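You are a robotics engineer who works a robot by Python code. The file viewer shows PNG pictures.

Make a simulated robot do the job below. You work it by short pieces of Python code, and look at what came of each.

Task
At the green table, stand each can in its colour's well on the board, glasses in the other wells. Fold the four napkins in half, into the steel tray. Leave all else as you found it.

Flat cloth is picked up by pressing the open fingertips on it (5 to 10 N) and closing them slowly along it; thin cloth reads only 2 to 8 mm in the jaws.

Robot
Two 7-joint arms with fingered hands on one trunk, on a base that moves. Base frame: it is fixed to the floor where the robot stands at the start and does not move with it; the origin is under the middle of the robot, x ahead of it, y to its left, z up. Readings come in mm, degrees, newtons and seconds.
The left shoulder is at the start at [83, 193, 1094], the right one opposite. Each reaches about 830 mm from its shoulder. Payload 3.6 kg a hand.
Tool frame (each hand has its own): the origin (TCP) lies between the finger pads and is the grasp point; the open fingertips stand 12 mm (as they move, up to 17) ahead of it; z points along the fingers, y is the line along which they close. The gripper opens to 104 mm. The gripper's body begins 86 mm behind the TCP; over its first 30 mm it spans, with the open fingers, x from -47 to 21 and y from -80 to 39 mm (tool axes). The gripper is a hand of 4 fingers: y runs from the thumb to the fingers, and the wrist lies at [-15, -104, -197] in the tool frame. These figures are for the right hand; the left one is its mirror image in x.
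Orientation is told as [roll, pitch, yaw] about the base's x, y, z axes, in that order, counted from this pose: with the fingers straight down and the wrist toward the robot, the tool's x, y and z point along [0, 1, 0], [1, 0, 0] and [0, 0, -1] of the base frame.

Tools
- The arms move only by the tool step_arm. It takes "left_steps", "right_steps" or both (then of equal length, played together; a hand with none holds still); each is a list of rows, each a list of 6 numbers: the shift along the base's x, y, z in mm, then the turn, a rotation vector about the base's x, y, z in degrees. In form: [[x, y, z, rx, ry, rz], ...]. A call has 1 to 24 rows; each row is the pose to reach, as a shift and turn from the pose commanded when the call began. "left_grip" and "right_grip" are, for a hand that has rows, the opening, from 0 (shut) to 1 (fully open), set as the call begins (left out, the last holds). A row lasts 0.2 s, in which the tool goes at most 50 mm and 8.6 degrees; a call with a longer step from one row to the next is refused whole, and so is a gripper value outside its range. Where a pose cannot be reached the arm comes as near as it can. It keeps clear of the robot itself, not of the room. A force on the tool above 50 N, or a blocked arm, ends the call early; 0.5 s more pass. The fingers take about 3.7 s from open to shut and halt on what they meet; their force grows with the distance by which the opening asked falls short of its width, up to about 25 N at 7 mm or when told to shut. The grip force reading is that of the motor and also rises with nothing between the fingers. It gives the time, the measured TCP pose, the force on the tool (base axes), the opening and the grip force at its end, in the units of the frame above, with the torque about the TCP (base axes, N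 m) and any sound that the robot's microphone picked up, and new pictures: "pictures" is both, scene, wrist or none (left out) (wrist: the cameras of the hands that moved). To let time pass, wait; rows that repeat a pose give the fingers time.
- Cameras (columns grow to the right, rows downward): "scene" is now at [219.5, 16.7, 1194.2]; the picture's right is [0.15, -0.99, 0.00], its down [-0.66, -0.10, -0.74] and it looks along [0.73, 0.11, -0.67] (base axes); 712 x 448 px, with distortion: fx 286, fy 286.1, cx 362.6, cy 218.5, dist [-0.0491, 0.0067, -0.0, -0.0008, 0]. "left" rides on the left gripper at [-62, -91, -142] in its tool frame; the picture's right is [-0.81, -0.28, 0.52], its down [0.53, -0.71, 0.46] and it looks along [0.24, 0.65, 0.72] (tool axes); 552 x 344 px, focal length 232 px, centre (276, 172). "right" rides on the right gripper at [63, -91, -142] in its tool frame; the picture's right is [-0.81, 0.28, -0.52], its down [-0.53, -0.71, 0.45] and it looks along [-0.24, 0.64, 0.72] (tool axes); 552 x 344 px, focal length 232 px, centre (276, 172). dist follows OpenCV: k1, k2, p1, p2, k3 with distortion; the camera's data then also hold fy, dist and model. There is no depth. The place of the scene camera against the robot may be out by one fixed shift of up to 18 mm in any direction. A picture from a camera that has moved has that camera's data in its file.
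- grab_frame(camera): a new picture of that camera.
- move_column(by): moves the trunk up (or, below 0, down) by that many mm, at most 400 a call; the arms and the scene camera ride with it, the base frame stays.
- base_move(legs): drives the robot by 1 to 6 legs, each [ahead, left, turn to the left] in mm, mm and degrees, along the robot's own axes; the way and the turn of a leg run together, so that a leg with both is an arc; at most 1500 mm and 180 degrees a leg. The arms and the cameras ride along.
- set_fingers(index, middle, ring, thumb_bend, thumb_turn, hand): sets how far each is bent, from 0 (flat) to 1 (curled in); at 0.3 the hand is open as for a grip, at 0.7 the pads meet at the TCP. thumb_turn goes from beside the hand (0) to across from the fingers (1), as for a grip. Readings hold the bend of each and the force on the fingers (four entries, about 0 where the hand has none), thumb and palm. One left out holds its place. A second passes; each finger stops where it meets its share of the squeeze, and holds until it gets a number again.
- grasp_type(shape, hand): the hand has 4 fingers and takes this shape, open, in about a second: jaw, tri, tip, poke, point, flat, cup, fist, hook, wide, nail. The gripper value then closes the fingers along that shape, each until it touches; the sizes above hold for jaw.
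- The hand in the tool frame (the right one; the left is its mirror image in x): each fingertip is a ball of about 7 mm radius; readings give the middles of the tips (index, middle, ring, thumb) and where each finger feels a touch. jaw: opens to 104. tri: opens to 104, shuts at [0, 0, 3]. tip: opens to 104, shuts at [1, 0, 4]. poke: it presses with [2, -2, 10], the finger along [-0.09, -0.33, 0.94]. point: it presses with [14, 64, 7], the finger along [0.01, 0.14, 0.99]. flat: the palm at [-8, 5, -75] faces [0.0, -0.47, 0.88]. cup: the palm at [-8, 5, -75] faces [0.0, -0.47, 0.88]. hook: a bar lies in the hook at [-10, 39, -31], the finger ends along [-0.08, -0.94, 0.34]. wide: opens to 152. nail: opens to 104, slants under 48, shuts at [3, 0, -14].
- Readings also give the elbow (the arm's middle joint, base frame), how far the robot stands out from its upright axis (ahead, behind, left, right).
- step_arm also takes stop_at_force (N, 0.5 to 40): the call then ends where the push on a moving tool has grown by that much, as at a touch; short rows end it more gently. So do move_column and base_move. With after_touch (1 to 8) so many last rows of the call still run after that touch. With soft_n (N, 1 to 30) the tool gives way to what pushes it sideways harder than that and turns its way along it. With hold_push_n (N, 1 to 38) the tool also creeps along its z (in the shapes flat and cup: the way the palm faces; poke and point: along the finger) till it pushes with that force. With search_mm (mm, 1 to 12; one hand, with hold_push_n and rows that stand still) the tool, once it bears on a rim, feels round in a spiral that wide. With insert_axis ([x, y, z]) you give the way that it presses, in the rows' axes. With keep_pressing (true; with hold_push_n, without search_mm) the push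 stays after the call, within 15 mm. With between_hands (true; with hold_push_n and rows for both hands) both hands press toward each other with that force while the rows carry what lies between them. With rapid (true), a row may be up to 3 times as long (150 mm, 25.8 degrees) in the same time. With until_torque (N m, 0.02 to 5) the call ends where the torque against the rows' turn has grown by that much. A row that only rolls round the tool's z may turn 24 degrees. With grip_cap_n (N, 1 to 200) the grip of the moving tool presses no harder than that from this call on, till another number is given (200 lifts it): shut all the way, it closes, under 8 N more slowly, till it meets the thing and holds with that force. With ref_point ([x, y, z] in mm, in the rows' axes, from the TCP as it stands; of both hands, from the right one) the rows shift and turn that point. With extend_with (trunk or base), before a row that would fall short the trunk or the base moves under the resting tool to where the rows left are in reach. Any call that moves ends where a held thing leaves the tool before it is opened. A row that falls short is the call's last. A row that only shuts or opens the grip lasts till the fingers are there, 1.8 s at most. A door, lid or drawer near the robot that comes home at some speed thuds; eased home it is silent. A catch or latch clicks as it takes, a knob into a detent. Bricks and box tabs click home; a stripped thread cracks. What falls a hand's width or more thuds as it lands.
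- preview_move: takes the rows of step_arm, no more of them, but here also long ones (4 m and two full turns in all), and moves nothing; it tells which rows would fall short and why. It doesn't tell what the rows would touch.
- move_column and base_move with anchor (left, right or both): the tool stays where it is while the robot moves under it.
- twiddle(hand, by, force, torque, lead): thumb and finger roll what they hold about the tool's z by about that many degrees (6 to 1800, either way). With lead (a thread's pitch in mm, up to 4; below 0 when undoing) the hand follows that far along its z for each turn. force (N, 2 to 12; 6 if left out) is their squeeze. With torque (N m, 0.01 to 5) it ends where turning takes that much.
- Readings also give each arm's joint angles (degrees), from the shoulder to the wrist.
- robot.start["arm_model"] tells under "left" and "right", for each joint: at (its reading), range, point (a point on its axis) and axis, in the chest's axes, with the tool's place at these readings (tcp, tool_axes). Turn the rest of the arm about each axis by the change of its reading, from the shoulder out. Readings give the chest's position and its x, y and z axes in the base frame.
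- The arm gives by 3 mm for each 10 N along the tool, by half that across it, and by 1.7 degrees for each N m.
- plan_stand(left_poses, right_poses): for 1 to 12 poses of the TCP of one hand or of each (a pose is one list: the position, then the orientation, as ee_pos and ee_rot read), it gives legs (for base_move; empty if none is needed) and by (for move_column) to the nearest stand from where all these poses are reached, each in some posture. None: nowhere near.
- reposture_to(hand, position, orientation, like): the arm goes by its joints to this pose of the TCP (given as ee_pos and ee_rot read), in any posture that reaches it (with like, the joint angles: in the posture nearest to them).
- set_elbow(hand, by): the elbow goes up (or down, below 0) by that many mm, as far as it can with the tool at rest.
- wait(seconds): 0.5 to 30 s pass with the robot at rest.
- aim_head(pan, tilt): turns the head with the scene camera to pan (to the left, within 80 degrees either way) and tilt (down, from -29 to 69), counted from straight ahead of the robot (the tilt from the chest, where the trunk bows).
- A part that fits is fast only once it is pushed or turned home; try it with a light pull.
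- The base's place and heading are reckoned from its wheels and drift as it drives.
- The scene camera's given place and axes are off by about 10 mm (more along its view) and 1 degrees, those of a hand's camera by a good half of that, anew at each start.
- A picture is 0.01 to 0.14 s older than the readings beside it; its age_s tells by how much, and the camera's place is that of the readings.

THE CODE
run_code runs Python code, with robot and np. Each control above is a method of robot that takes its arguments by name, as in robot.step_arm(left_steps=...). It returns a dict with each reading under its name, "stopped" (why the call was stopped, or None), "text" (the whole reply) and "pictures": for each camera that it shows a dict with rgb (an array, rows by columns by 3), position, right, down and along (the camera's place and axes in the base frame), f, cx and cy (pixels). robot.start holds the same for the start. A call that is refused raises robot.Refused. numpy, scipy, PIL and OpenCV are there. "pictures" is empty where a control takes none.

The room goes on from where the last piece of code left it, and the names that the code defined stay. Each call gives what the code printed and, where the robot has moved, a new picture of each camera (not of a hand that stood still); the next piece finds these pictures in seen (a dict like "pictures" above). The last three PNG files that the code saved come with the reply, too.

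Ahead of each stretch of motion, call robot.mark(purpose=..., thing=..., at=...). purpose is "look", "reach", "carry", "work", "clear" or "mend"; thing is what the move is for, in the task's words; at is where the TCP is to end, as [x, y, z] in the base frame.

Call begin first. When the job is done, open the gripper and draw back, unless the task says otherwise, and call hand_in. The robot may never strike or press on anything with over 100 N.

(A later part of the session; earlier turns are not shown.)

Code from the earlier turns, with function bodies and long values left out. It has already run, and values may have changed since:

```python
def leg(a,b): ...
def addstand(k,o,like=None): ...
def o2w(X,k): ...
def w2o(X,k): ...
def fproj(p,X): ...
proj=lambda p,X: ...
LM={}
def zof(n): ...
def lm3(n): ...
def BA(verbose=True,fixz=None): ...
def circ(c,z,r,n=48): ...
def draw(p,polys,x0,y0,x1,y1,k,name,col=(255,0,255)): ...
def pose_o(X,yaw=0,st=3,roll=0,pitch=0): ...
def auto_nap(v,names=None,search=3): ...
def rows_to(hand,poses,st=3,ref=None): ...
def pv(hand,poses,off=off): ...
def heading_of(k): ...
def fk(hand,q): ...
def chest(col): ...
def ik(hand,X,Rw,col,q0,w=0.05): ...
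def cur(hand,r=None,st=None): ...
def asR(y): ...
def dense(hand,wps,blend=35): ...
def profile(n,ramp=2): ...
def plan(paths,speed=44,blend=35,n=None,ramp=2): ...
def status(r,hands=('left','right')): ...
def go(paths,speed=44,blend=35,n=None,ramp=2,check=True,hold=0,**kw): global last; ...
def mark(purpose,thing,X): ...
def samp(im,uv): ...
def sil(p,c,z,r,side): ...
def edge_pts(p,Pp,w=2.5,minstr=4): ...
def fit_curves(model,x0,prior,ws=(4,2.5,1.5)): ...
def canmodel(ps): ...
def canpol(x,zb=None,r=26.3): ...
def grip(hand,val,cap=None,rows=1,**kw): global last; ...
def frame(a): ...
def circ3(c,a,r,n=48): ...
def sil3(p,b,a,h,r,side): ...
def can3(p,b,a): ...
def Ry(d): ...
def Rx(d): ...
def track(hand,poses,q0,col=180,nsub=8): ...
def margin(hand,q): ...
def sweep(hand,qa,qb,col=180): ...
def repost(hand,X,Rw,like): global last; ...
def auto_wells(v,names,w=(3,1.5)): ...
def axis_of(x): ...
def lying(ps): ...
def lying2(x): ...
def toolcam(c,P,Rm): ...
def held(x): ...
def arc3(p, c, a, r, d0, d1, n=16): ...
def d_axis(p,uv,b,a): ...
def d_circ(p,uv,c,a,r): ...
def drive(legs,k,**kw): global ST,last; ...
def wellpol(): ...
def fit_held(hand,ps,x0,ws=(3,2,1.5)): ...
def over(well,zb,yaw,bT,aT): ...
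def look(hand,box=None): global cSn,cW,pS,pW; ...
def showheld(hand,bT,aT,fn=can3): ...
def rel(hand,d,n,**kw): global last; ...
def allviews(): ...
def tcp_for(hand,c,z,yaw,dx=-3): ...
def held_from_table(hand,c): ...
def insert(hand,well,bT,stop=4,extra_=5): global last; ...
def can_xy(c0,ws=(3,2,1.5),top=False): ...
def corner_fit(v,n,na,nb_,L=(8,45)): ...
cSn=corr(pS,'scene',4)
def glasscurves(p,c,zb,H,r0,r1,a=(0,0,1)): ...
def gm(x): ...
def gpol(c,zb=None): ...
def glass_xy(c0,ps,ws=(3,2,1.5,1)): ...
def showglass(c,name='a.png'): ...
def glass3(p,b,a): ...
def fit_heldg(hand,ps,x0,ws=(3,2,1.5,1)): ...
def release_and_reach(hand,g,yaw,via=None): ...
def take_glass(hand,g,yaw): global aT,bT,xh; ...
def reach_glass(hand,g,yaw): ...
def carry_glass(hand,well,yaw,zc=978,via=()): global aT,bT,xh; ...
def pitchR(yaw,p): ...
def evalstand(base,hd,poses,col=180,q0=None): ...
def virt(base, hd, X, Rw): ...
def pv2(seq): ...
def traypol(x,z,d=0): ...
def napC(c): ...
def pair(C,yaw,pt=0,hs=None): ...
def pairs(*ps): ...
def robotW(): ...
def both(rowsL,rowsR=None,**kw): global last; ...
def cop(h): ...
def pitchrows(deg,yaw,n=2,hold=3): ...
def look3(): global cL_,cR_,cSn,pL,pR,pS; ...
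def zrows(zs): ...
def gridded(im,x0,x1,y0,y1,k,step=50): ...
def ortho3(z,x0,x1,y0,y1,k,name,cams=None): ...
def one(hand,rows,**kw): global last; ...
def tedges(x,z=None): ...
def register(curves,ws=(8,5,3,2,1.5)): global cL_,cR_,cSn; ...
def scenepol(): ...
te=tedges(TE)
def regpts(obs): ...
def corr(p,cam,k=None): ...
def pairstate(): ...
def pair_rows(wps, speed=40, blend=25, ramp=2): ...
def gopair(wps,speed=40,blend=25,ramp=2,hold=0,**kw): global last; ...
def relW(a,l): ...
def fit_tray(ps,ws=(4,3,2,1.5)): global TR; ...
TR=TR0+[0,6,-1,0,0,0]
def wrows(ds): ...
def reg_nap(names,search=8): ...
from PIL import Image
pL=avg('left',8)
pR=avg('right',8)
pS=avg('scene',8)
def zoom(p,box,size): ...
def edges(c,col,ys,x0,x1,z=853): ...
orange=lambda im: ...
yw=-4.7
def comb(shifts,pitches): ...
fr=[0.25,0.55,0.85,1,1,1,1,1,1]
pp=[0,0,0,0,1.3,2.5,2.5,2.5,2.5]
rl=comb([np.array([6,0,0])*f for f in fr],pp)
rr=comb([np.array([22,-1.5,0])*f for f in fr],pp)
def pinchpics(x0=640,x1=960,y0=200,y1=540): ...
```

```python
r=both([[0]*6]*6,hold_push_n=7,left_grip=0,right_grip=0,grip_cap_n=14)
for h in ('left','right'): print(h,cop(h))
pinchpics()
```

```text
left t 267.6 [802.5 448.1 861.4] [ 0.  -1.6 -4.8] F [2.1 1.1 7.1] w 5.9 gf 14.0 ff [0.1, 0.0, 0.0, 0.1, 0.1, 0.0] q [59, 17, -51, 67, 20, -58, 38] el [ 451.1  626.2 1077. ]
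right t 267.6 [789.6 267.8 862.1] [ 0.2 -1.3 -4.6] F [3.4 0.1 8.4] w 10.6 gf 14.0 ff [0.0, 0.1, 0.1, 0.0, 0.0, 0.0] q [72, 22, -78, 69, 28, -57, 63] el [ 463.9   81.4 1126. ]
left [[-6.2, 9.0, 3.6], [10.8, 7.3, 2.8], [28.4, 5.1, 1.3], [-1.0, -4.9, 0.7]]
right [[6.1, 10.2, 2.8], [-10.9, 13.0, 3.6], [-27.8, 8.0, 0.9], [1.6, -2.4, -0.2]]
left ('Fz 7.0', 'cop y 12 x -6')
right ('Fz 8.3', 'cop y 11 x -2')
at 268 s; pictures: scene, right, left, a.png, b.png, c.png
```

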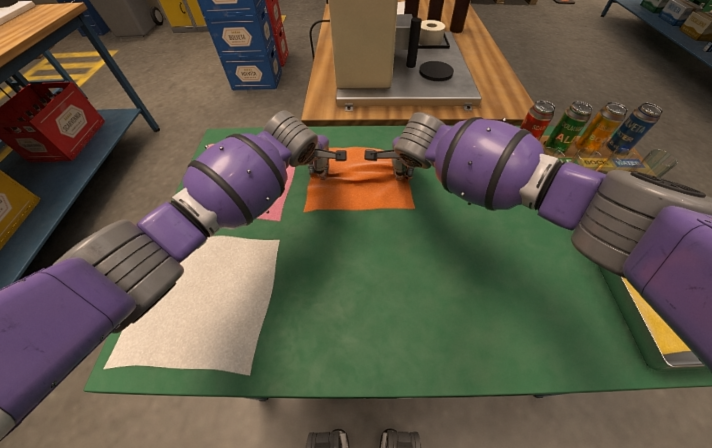

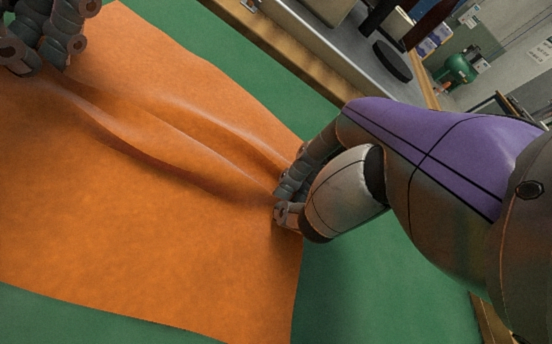

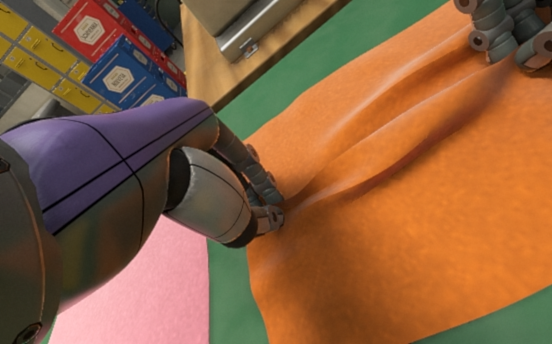

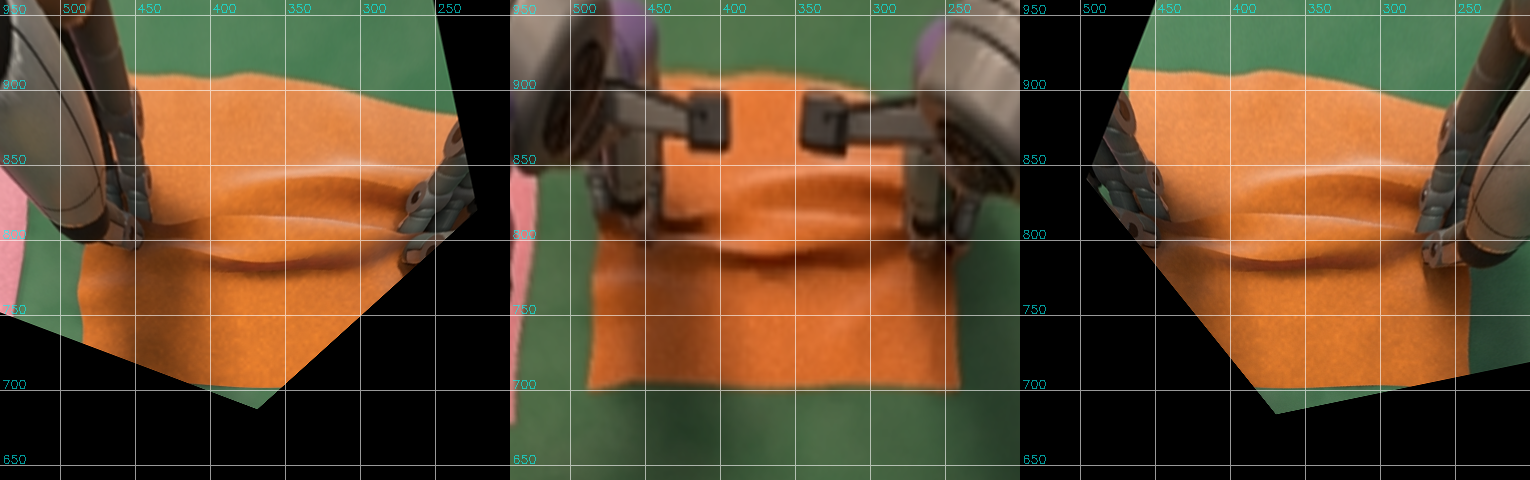

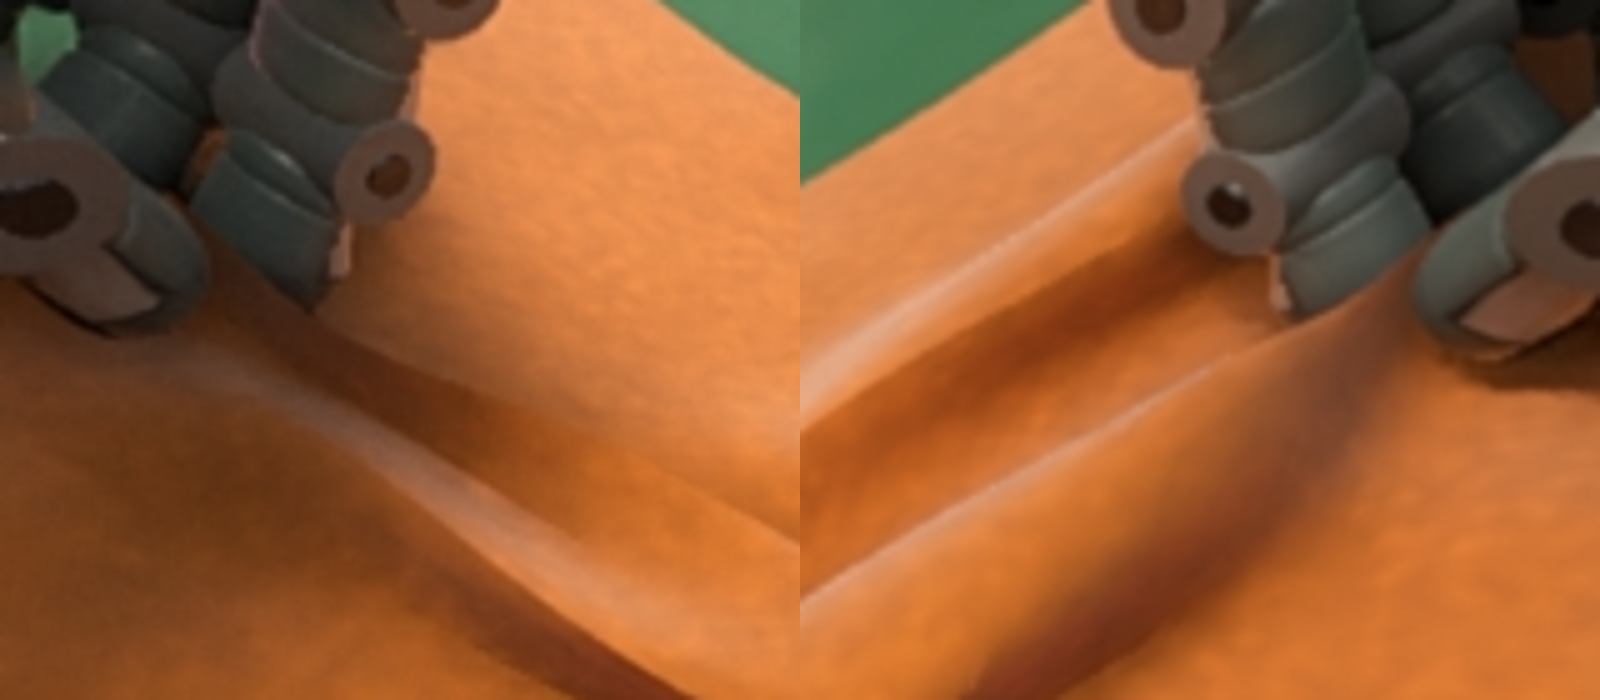

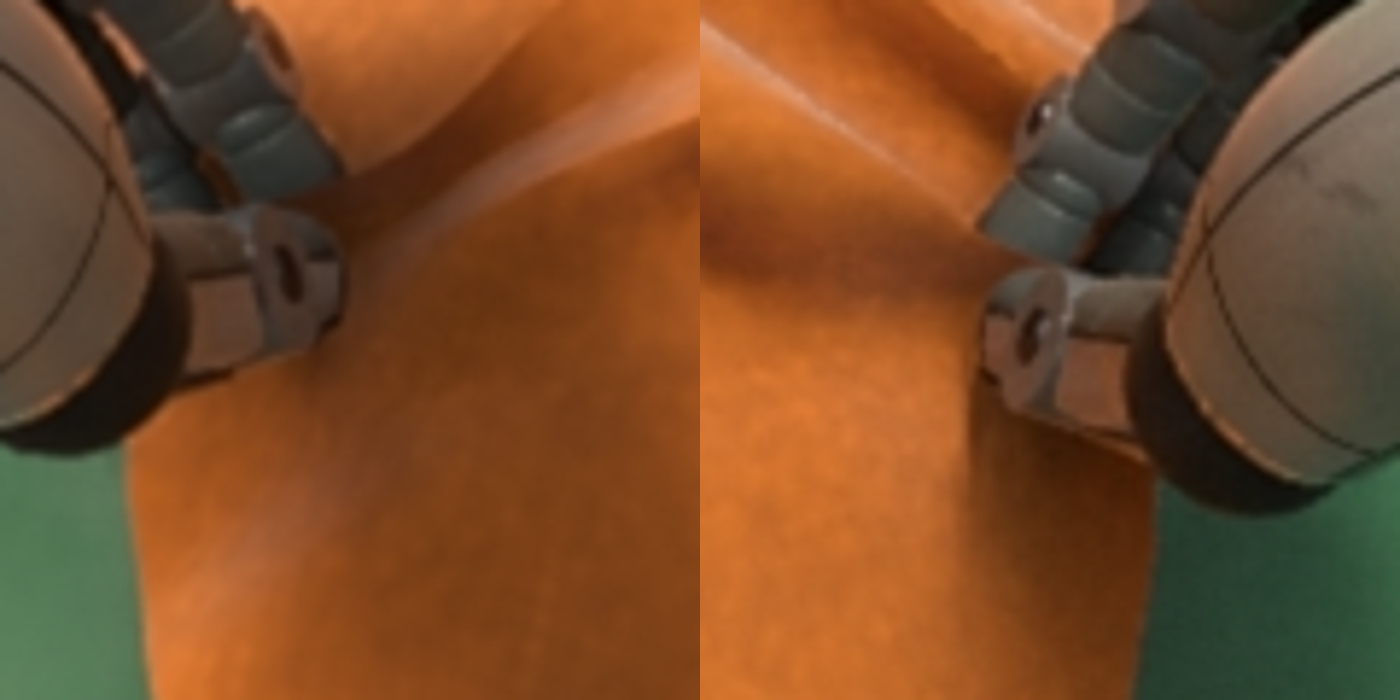

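```python
mark('carry','orange napkin',[790,357,912])
zs=[3,7,13,21,31,42,50]
r=both(wrows([np.array([-z*0.15,0,z]) for z in zs]))
pinchpics()
```

```text
left t 269.6 [793.8 448.1 907.2] [ 0.  -1.  -4.7] F [ 0.  -0.3 -0.1] w 4.6 gf 14.3 ff [0.0, 0.0, 0.0, 0.1, 0.0, 0.0] q [61, 19, -49, 76, 22, -67, 38] el [ 452.9  640.3 1085. ]
right t 269.6 [780.  266.9 907.7] [ 0.1 -0.7 -4.8] F [ 0.4 -0.  -0.4] w 6.6 gf 14.2 ff [0.1, 0.0, 0.1, 0.1, 0.0, 0.1] q [75, 26, -76, 79, 31, -65, 63] el [ 464.8   62.4 1141. ]
left [[-5.4, 8.1, 2.8], [10.8, 6.8, 3.7], [28.1, 4.2, 1.2], [-1.0, -4.9, 0.7]]
right [[6.2, 10.3, 2.9], [-10.6, 9.3, 2.6], [-27.3, 7.0, 1.0], [1.6, -2.4, -0.2]]
at 270 s; pictures: scene, right, left, a.png, b.png, c.png
```

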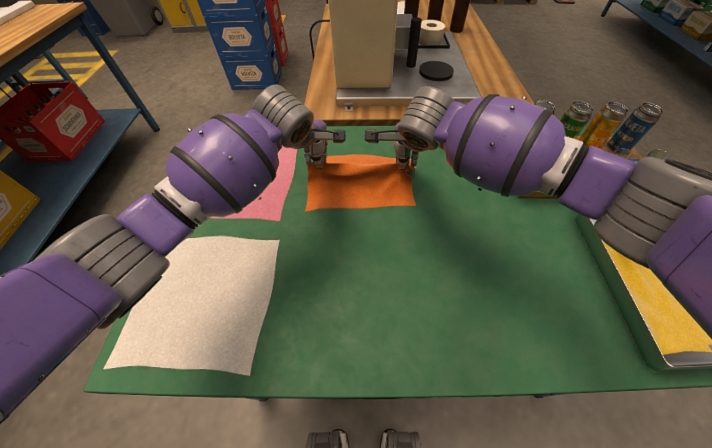

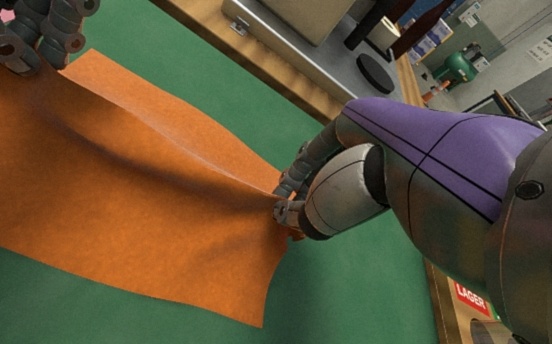

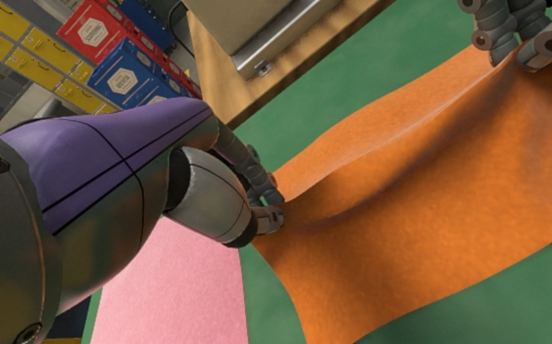

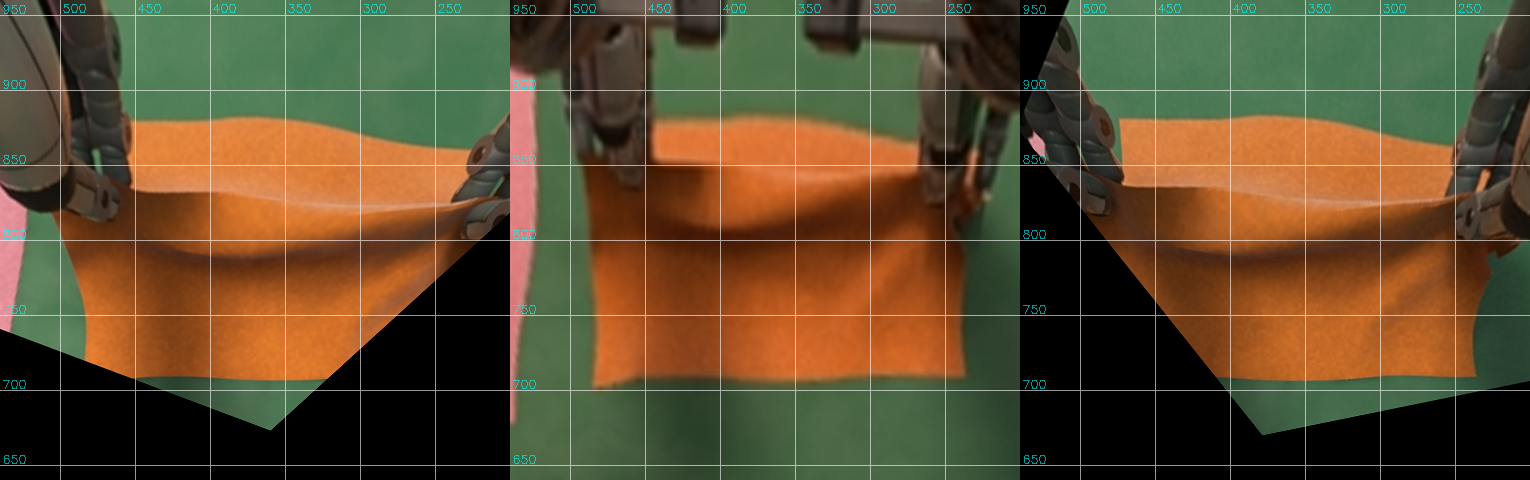

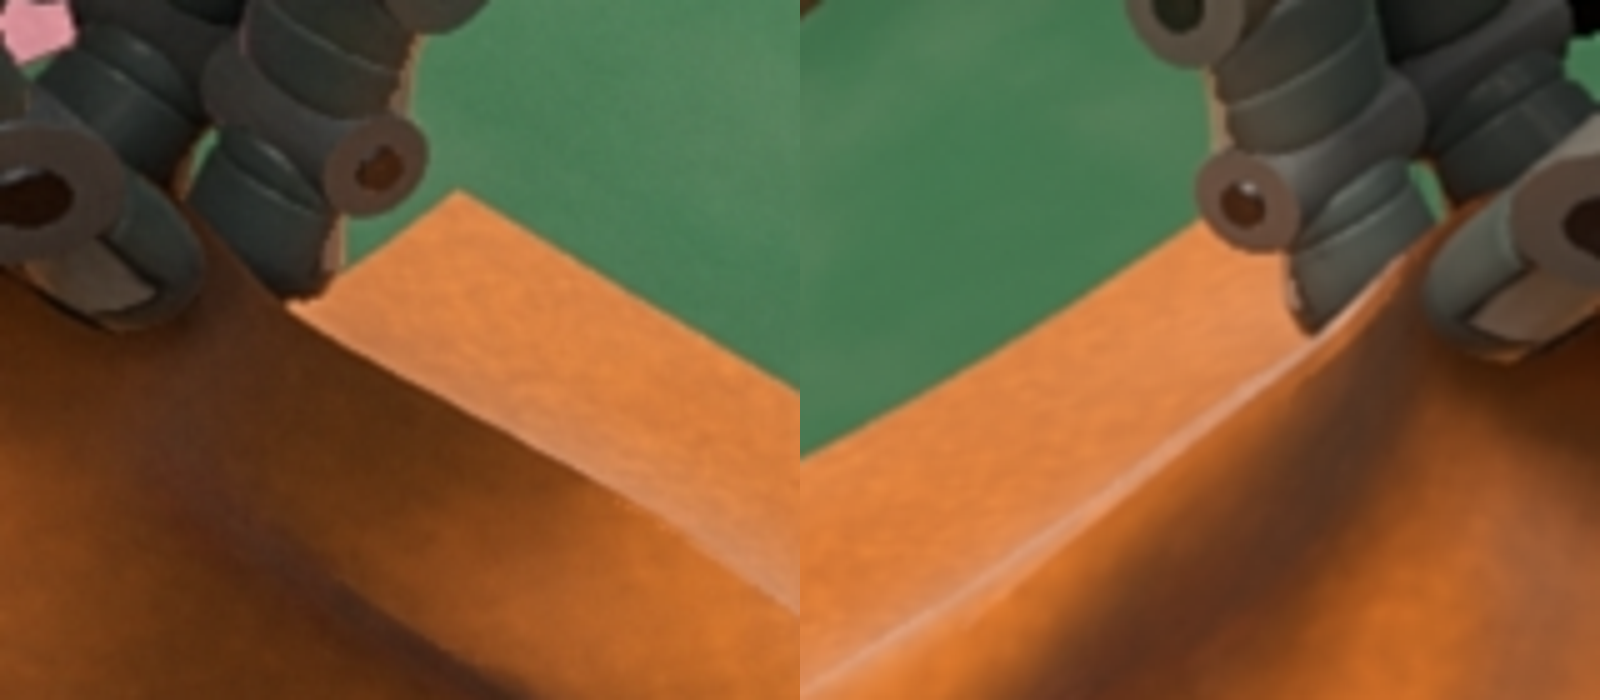

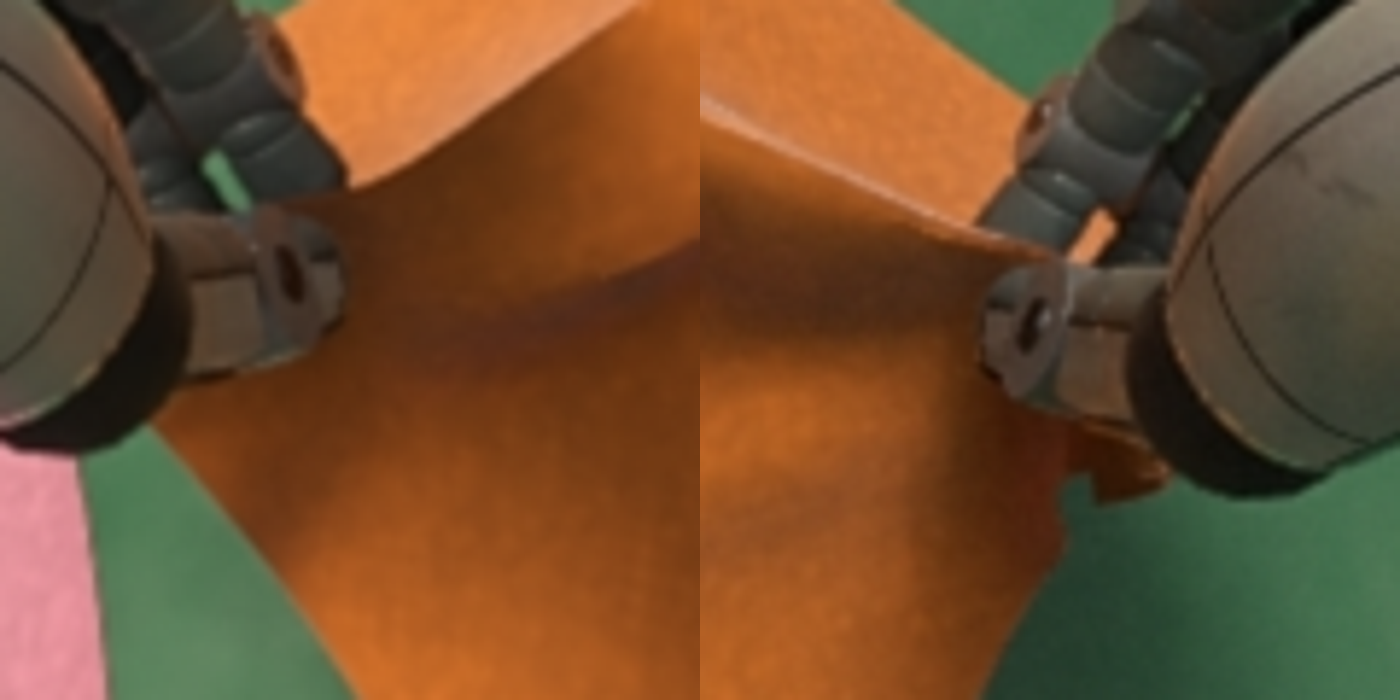

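```python
ps=pairstate(); print(ps); hs=ps[6]
c=relW(520,40); print(c)
mark('carry','orange napkin',[c[0],c[1],1020])
r=gopair([[775,362,965,-4,0,0,hs],[c[0]+25,c[1]-15,1008,-3,0,0,hs],[c[0],c[1],1022,-3,0,0,hs]],speed=26,blend=25)
look3()
Image.fromarray(zoom(pS,(260,100,460,260),(1200,960))).save('a.png')
```

```text
[786.9 357.5 907.5  -4.4   0.9  -0.2  90.9]
[707.4 397.2]
left t 271.7 [ 711.9  488.1 1021.4] [ 0.1  0.  -2.9] F [ 0.1 -0.1 -0.4] w 4.6 gf 13.6 ff [0.0, 0.0, 0.0, 0.1, 0.1, 0.0] q [60, 32, -42, 109, 30, -92, 44] el [ 434.8  708.7 1103. ]
right t 271.7 [ 702.1  306.2 1021.2] [ 0.2 -0.1 -3.1] F [ 0.2  0.  -0.5] w 5.0 gf 14.1 ff [0.0, 0.0, 0.1, 0.0, 0.1, 0.1] q [81, 30, -72, 106, 37, -88, 70] el [ 469.7   39.2 1176. ]
pair [ 707.   397.1 1021.3   -3.1    0.     0.1   91.1]
at 273 s; pictures: scene, right, left, a.png
```

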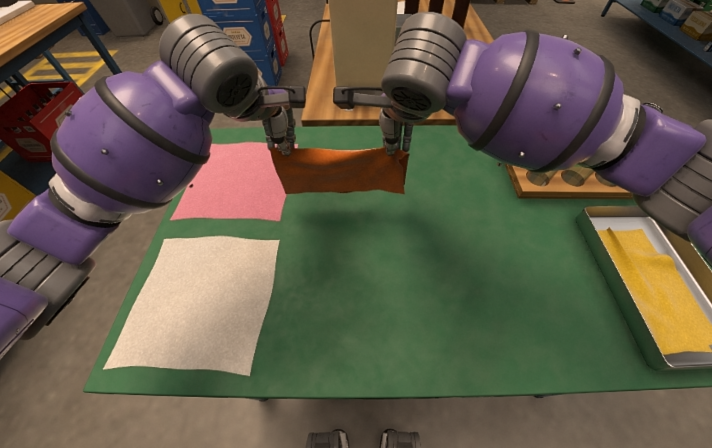

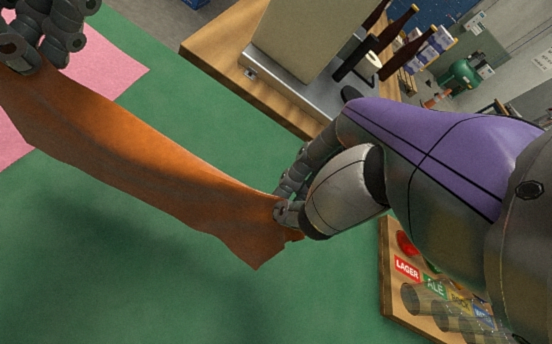

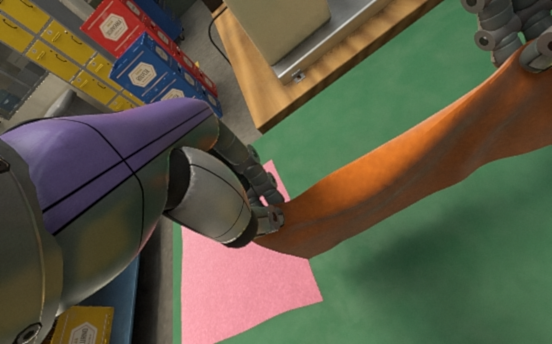

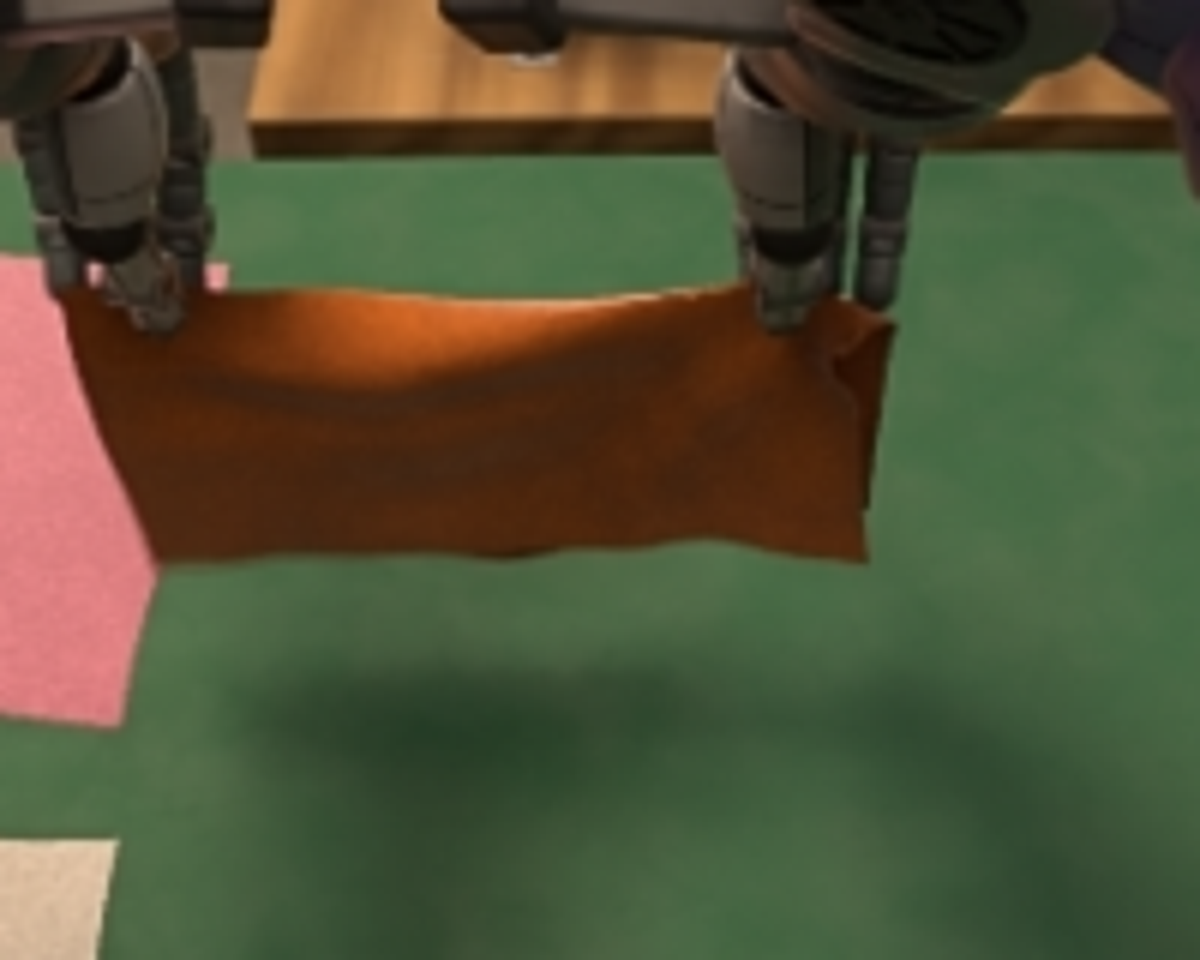

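```python
lg=leg(robotW(),[140,200,-68]); print(lg)
mark('carry','orange napkin',[355,-275,1022])
r=drive([lg],8)
print(robotW())
look3()
draw(cSn,scenepol(),0,0,712,448,2,'a.png')
```

```text
[62.00572489561386, -176.12073883943816, -66.58034961937688]
robot in W [139.6 200.6] heading -66.31965038062313
left t 276.4 [ 468.3 -225.4 1021.3] [  0.3   0.2 -67.7] F [-0.2 -0.3 -0.1] w 4.6 gf 13.8 ff [0.0, 0.0, 0.0, 0.0, 0.0, 0.1] q [60, 32, -43, 109, 30, -92, 44] el [ 549.2  118.7 1103. ]
right t 276.4 [ 299.6 -293.9 1020.9] [ -0.2   0.  -67.8] F [ 0.4 -0.4  0. ] w 5.0 gf 13.9 ff [0.0, 0.1, 0.1, 0.0, 0.1, 0.0] q [81, 30, -72, 106, 37, -88, 70] el [ -39.8 -198.6 1176. ]
[np.float64(139.6040617367928), np.float64(200.6131005133632), np.float64(-66.31965038062313)]
at 276 s; pictures: scene, right, left, a.png
```

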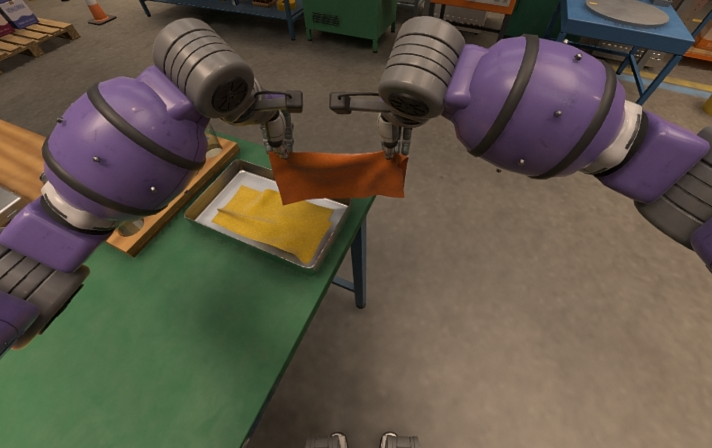

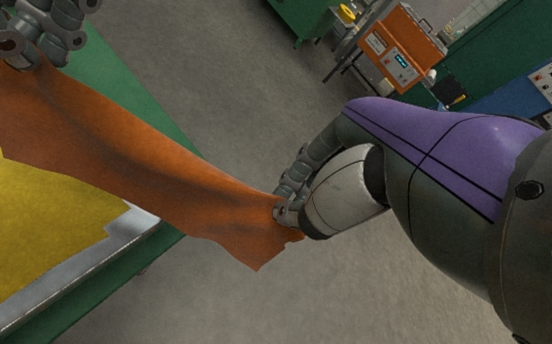

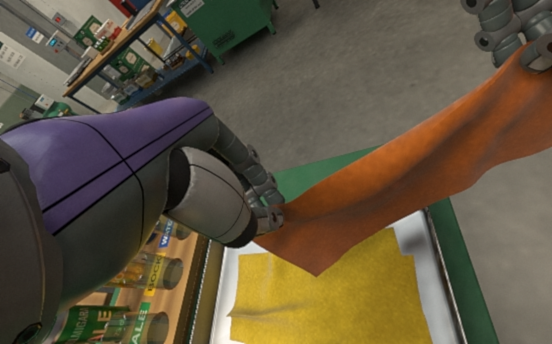

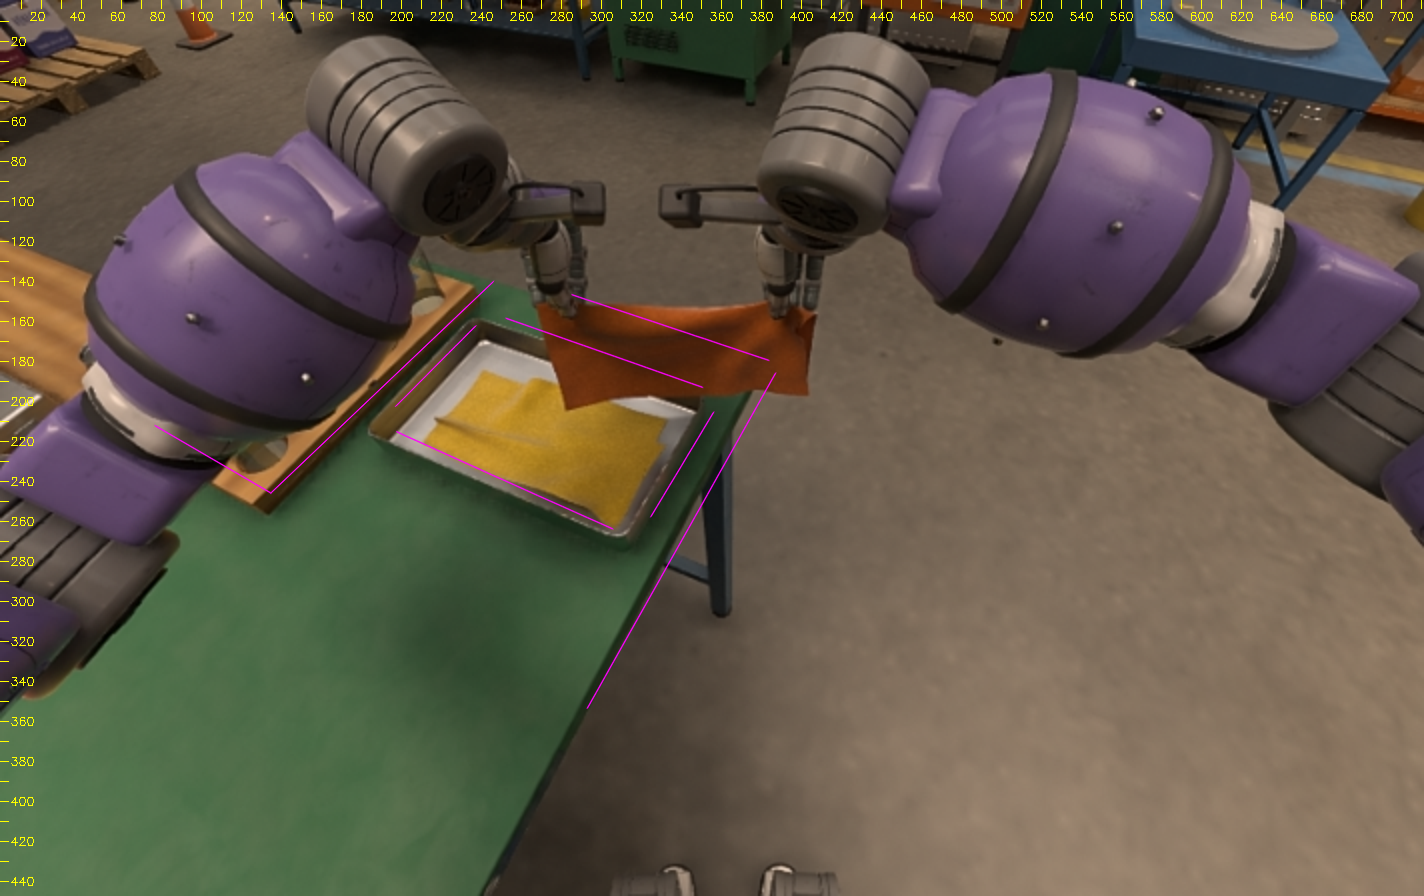

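```python
print([k for k in LM])
regpts([('scene',lm3('bFL'),(133.5,250)),('scene',lm3('bFR'),(235.5,142))])
print(robotW())
look3()
tp=traypol(TR,TR[5]); print([ (len(t),np.round(t[0]),np.round(t[-1])) for t in tp]); print([(len(t),np.round(t[0]),np.round(t[-1])) for t in te])
draw(cSn,scenepol(),90,120,410,380,4,'a.png')
```

```text
['bBL', 'bBR', 'bFR', 'bFL', 'wR', 'wG', 'wY', 'wB', 'f1', 'f2', 'f3', 'f4', 'tBR', 'nP_BL', 'nP_BR', 'nP_FR', 'nP_FL', 'nO_BL', 'nO_BR', 'nO_FR', 'nO_FL', 'nW_BL', 'nW_BR', 'nW_FR', 'nY_BL', 'nY_BR', 'nY_FR', 'nY_FL', 'nW_FL']
shift [25.9 41.2 -5.2] [-0.4  1.   0.5 -2. ]
[np.float64(165.47770490859986), np.float64(241.77907691620499), np.float64(-71.47235813494746)]
[(20, array([ 380., -100.,  893.]), array([ 641., -106.,  893.])), (20, array([ 375., -283.,  893.]), array([ 636., -289.,  893.])), (12, array([ 662., -265.,  893.]), array([ 665., -132.,  893.])), (12, array([ 351., -257.,  893.]), array([ 354., -124.,  893.]))]
[(30, array([ 322., -368.,  854.]), array([334.,  36., 854.])), (24, array([ 336., -384.,  854.]), array([ 621., -393.,  854.]))]
at 276 s; pictures: a.png
```

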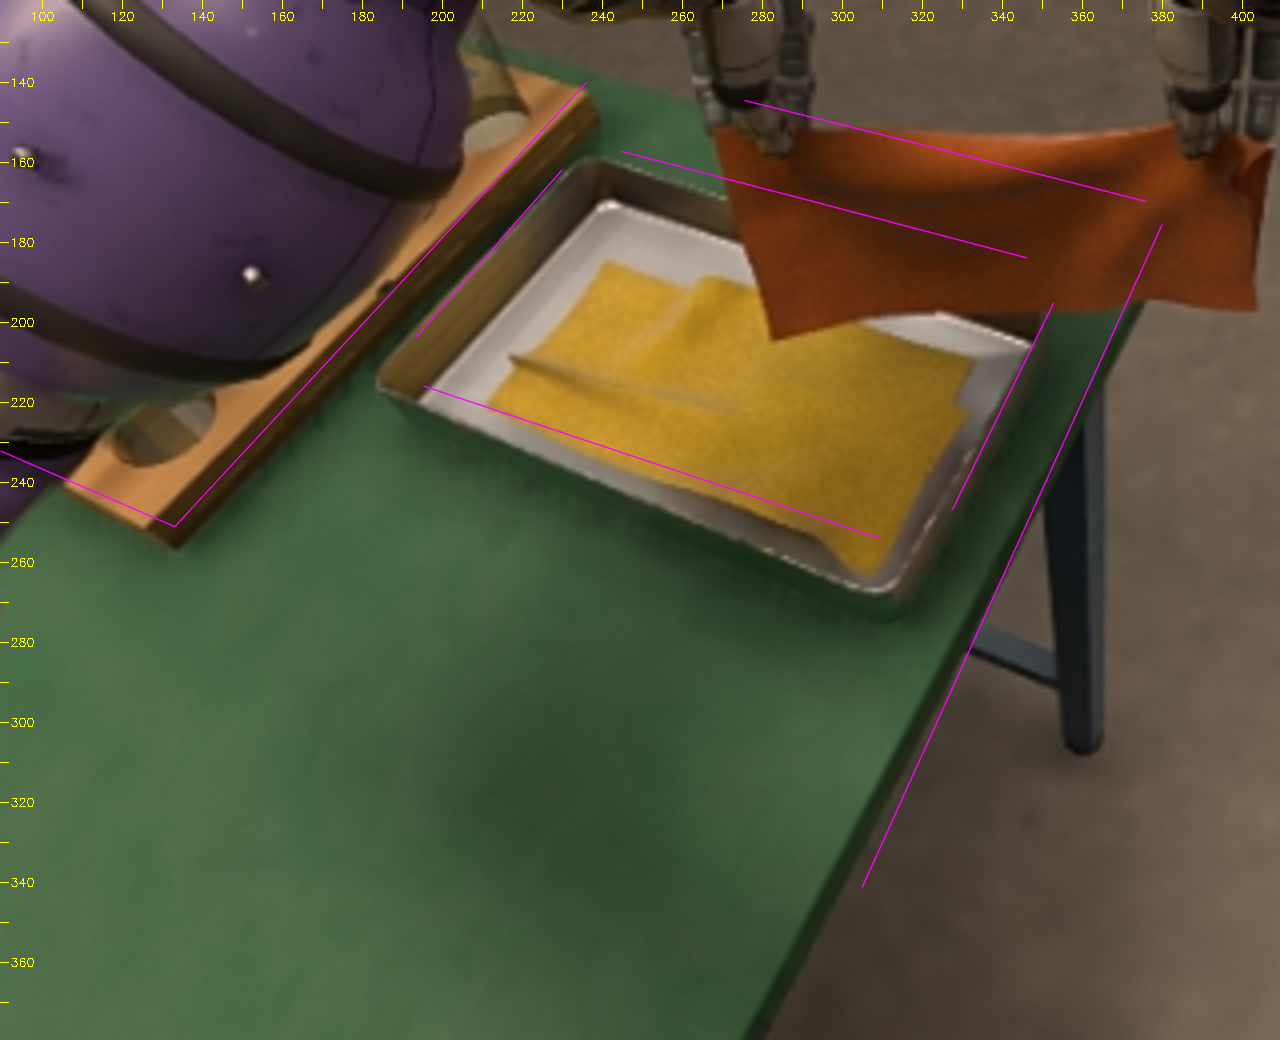

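```python
regpts([('scene',lm3('bFL'),(126,251)),('scene',lm3('bFR'),(236,142.5)),('scene',np.array([334.,36,854]),(290.5,351))][:2])
print(robotW())
look3()
register([('scene',tp[0]),('scene',te[0][6:]),('scene',tp[2]),('scene',tp[3][3:])],ws=(5,3,2,1.5))
print(robotW())
look3()
draw(cSn,scenepol(),90,120,410,380,4,'a.png')
```

```text
shift [ 0.5  5.  -2.1] [-0.1  0.3  0.2 -0.6]
[np.float64(140.07976670148122), np.float64(205.56431010745237), np.float64(-68.41458945282594)]
stand shift [-1.9 -4.8  0.4] 0.29
[np.float64(138.21618856261932), np.float64(200.72471489923143), np.float64(-67.99002458806513)]
at 276 s; pictures: a.png
```

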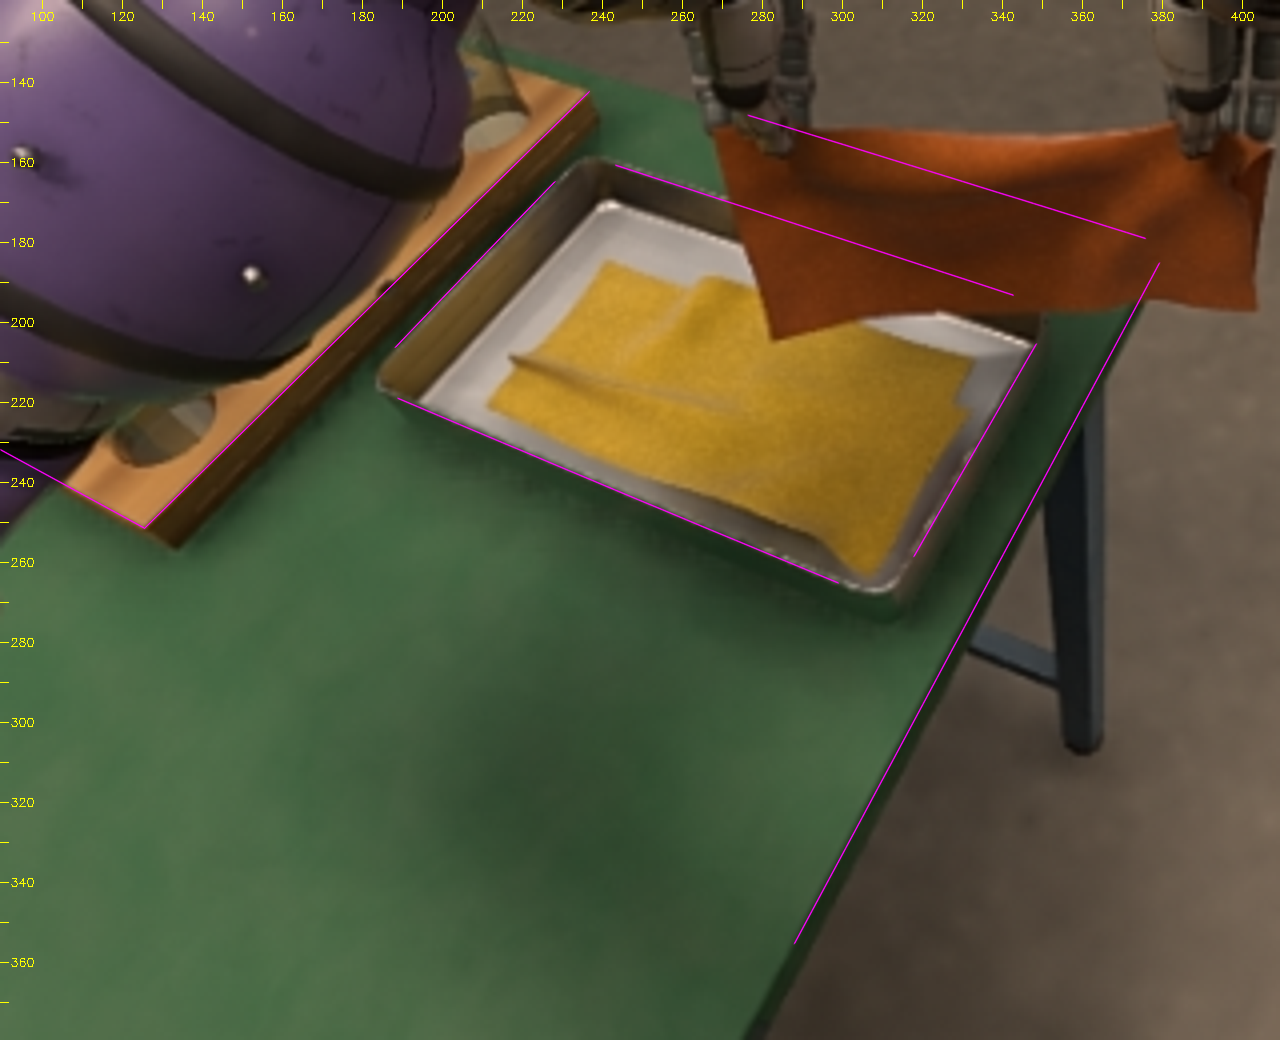

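```python
Image.fromarray(zoom(pL,(140,130,320,280),(1080,900))).save('a.png')
cpos=np.array([-62,-91,-142.]); cr=np.array([-0.81,-0.28,0.52]); cd=np.array([0.53,-0.71,0.46]); ca=np.array([0.24,0.65,0.72])
def toolproj(P):
    d=np.asarray(P,float)-cpos
    return 276+232*d@cr/(d@ca), 172+232*d@cd/(d@ca)
from PIL import ImageDraw
im=Image.open('a.png').convert('RGB'); dr=ImageDraw.Draw(im)
for y in range(-70,11,10):
    for z in range(-70,21,10):
        u,v=toolproj([0,y,z]); X=(u-140)*6; Y=(v-130)*6
        dr.ellipse([X-2,Y-2,X+2,Y+2],fill=(0,255,255))
        if y%20==0 and z%20==0: dr.text((X+3,Y),f'{y},{z}',fill=(255,255,0))
im.save('a.png')
```

```text
at 276 s; pictures: a.png
```

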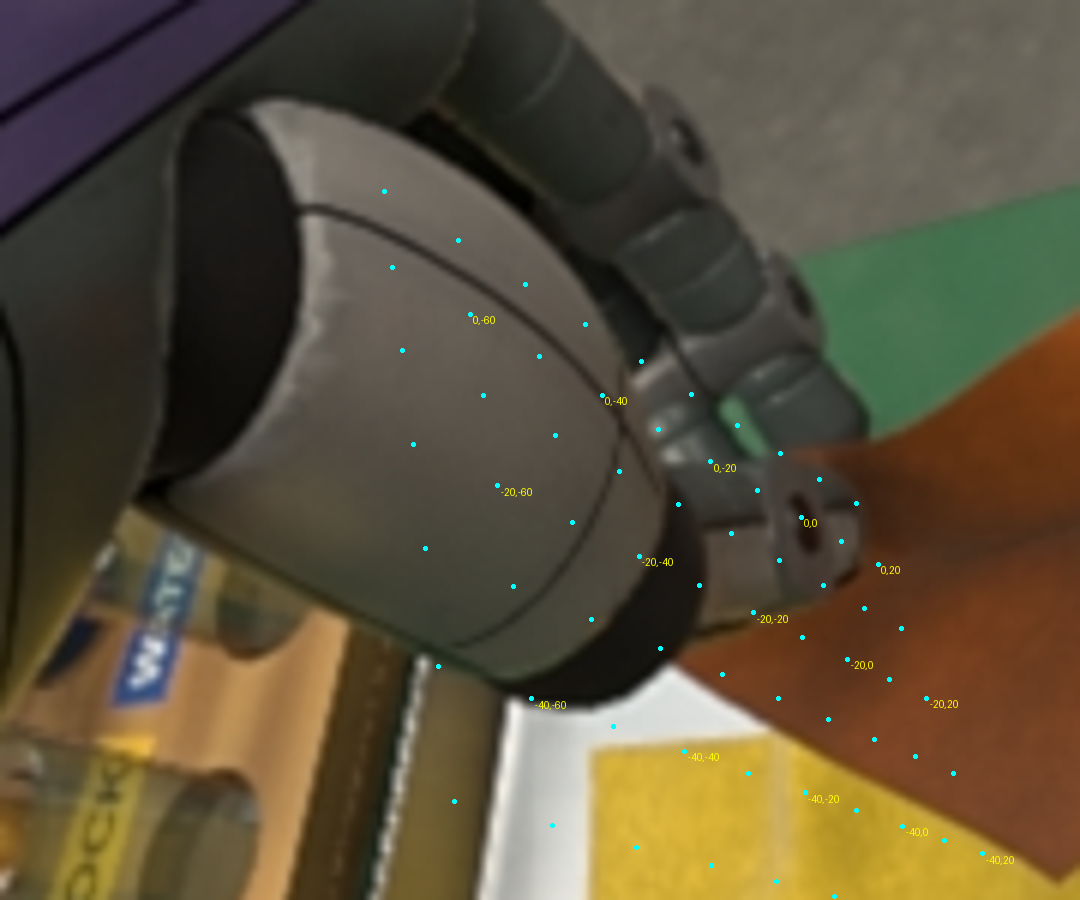

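```python
TY=TR[2]-90
ps=pairstate(); print(ps); hs=ps[6]
mark('carry','orange napkin',[506,-147,883])
r=gopair([[470,-335,1015,TY+6,7,0,hs],[502,-342,985,TY,10,0,hs],[503,-325,955,TY,12,0,hs],[504,-285,945,TY,15,0,hs],[505,-240,927,TY,18,0,hs],[506,-200,907,TY,19,0,hs]],speed=24,blend=18)
look3()
ortho3(870,330,690,-340,-60,1.3,'a.png')
```

```text
[ 369.  -266.5 1021.1  -69.6   -0.1    0.2   91. ]
left t 280.7 [ 596.2 -202.9  907.5] [  0.2 -19.  -91.5] F [-0.5  0.8 -0.7] w 4.3 gf 13.9 ff [0.1, 0.1, 0.1, 0.1, 0.1, 0.1] q [35, 51, -30, 92, 59, -31, -7] el [ 579.1  245.1 1093. ]
right t 280.7 [ 414.6 -198.6  907.2] [ -0.1 -19.1 -91.2] F [-0.4 -0.3 -0.7] w 5.0 gf 13.9 ff [0.1, 0.0, 0.0, 0.1, 0.1, 0.1] q [71, -7, -94, 78, 4, -104, 108] el [ 127.6 -109.2 1108. ]
pair [ 505.4 -200.8  907.4  -91.3   19.1    0.1   90.8]
at 281 s; pictures: scene, right, left, a.png
```

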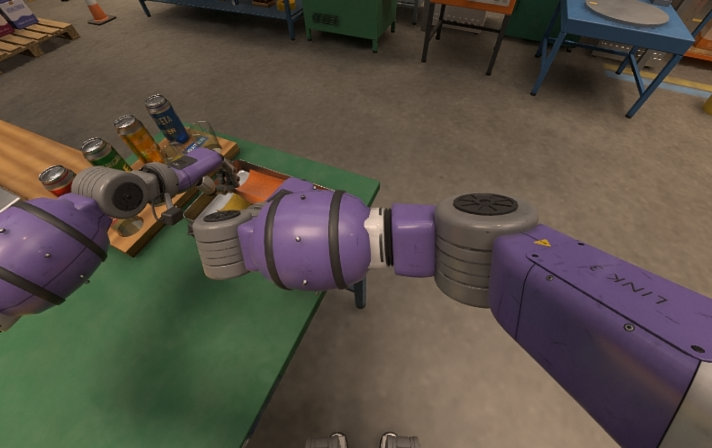

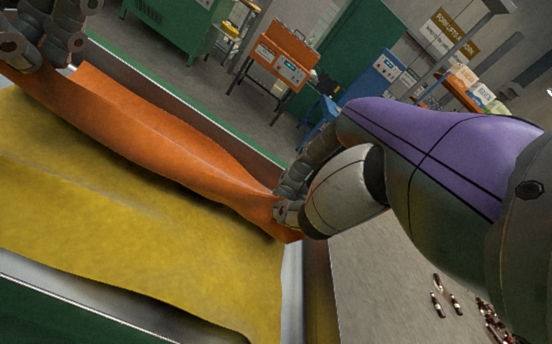

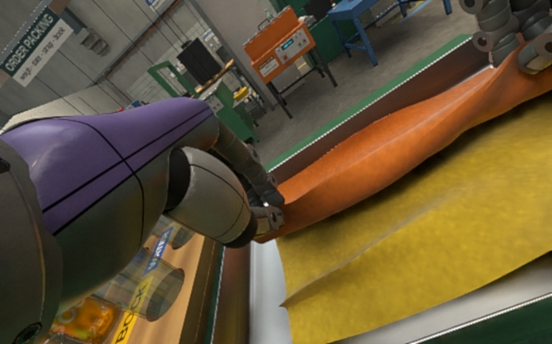

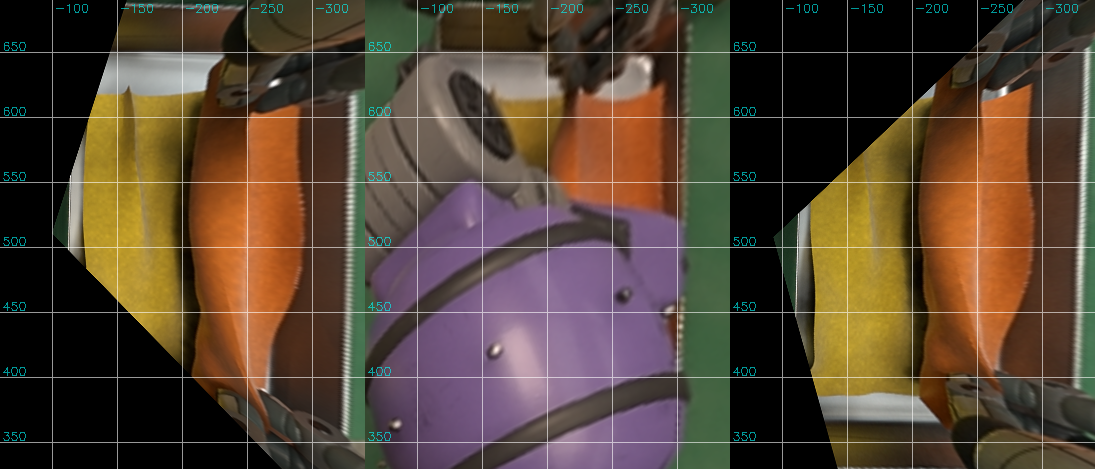

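```python
Image.fromarray(zoom(pL,(240,10,552,260),(1248,1000))).save('a.png')
Image.fromarray(zoom(pR,(0,20,330,270),(1320,1000))).save('b.png')
```

```text
at 281 s; pictures: a.png, b.png
```

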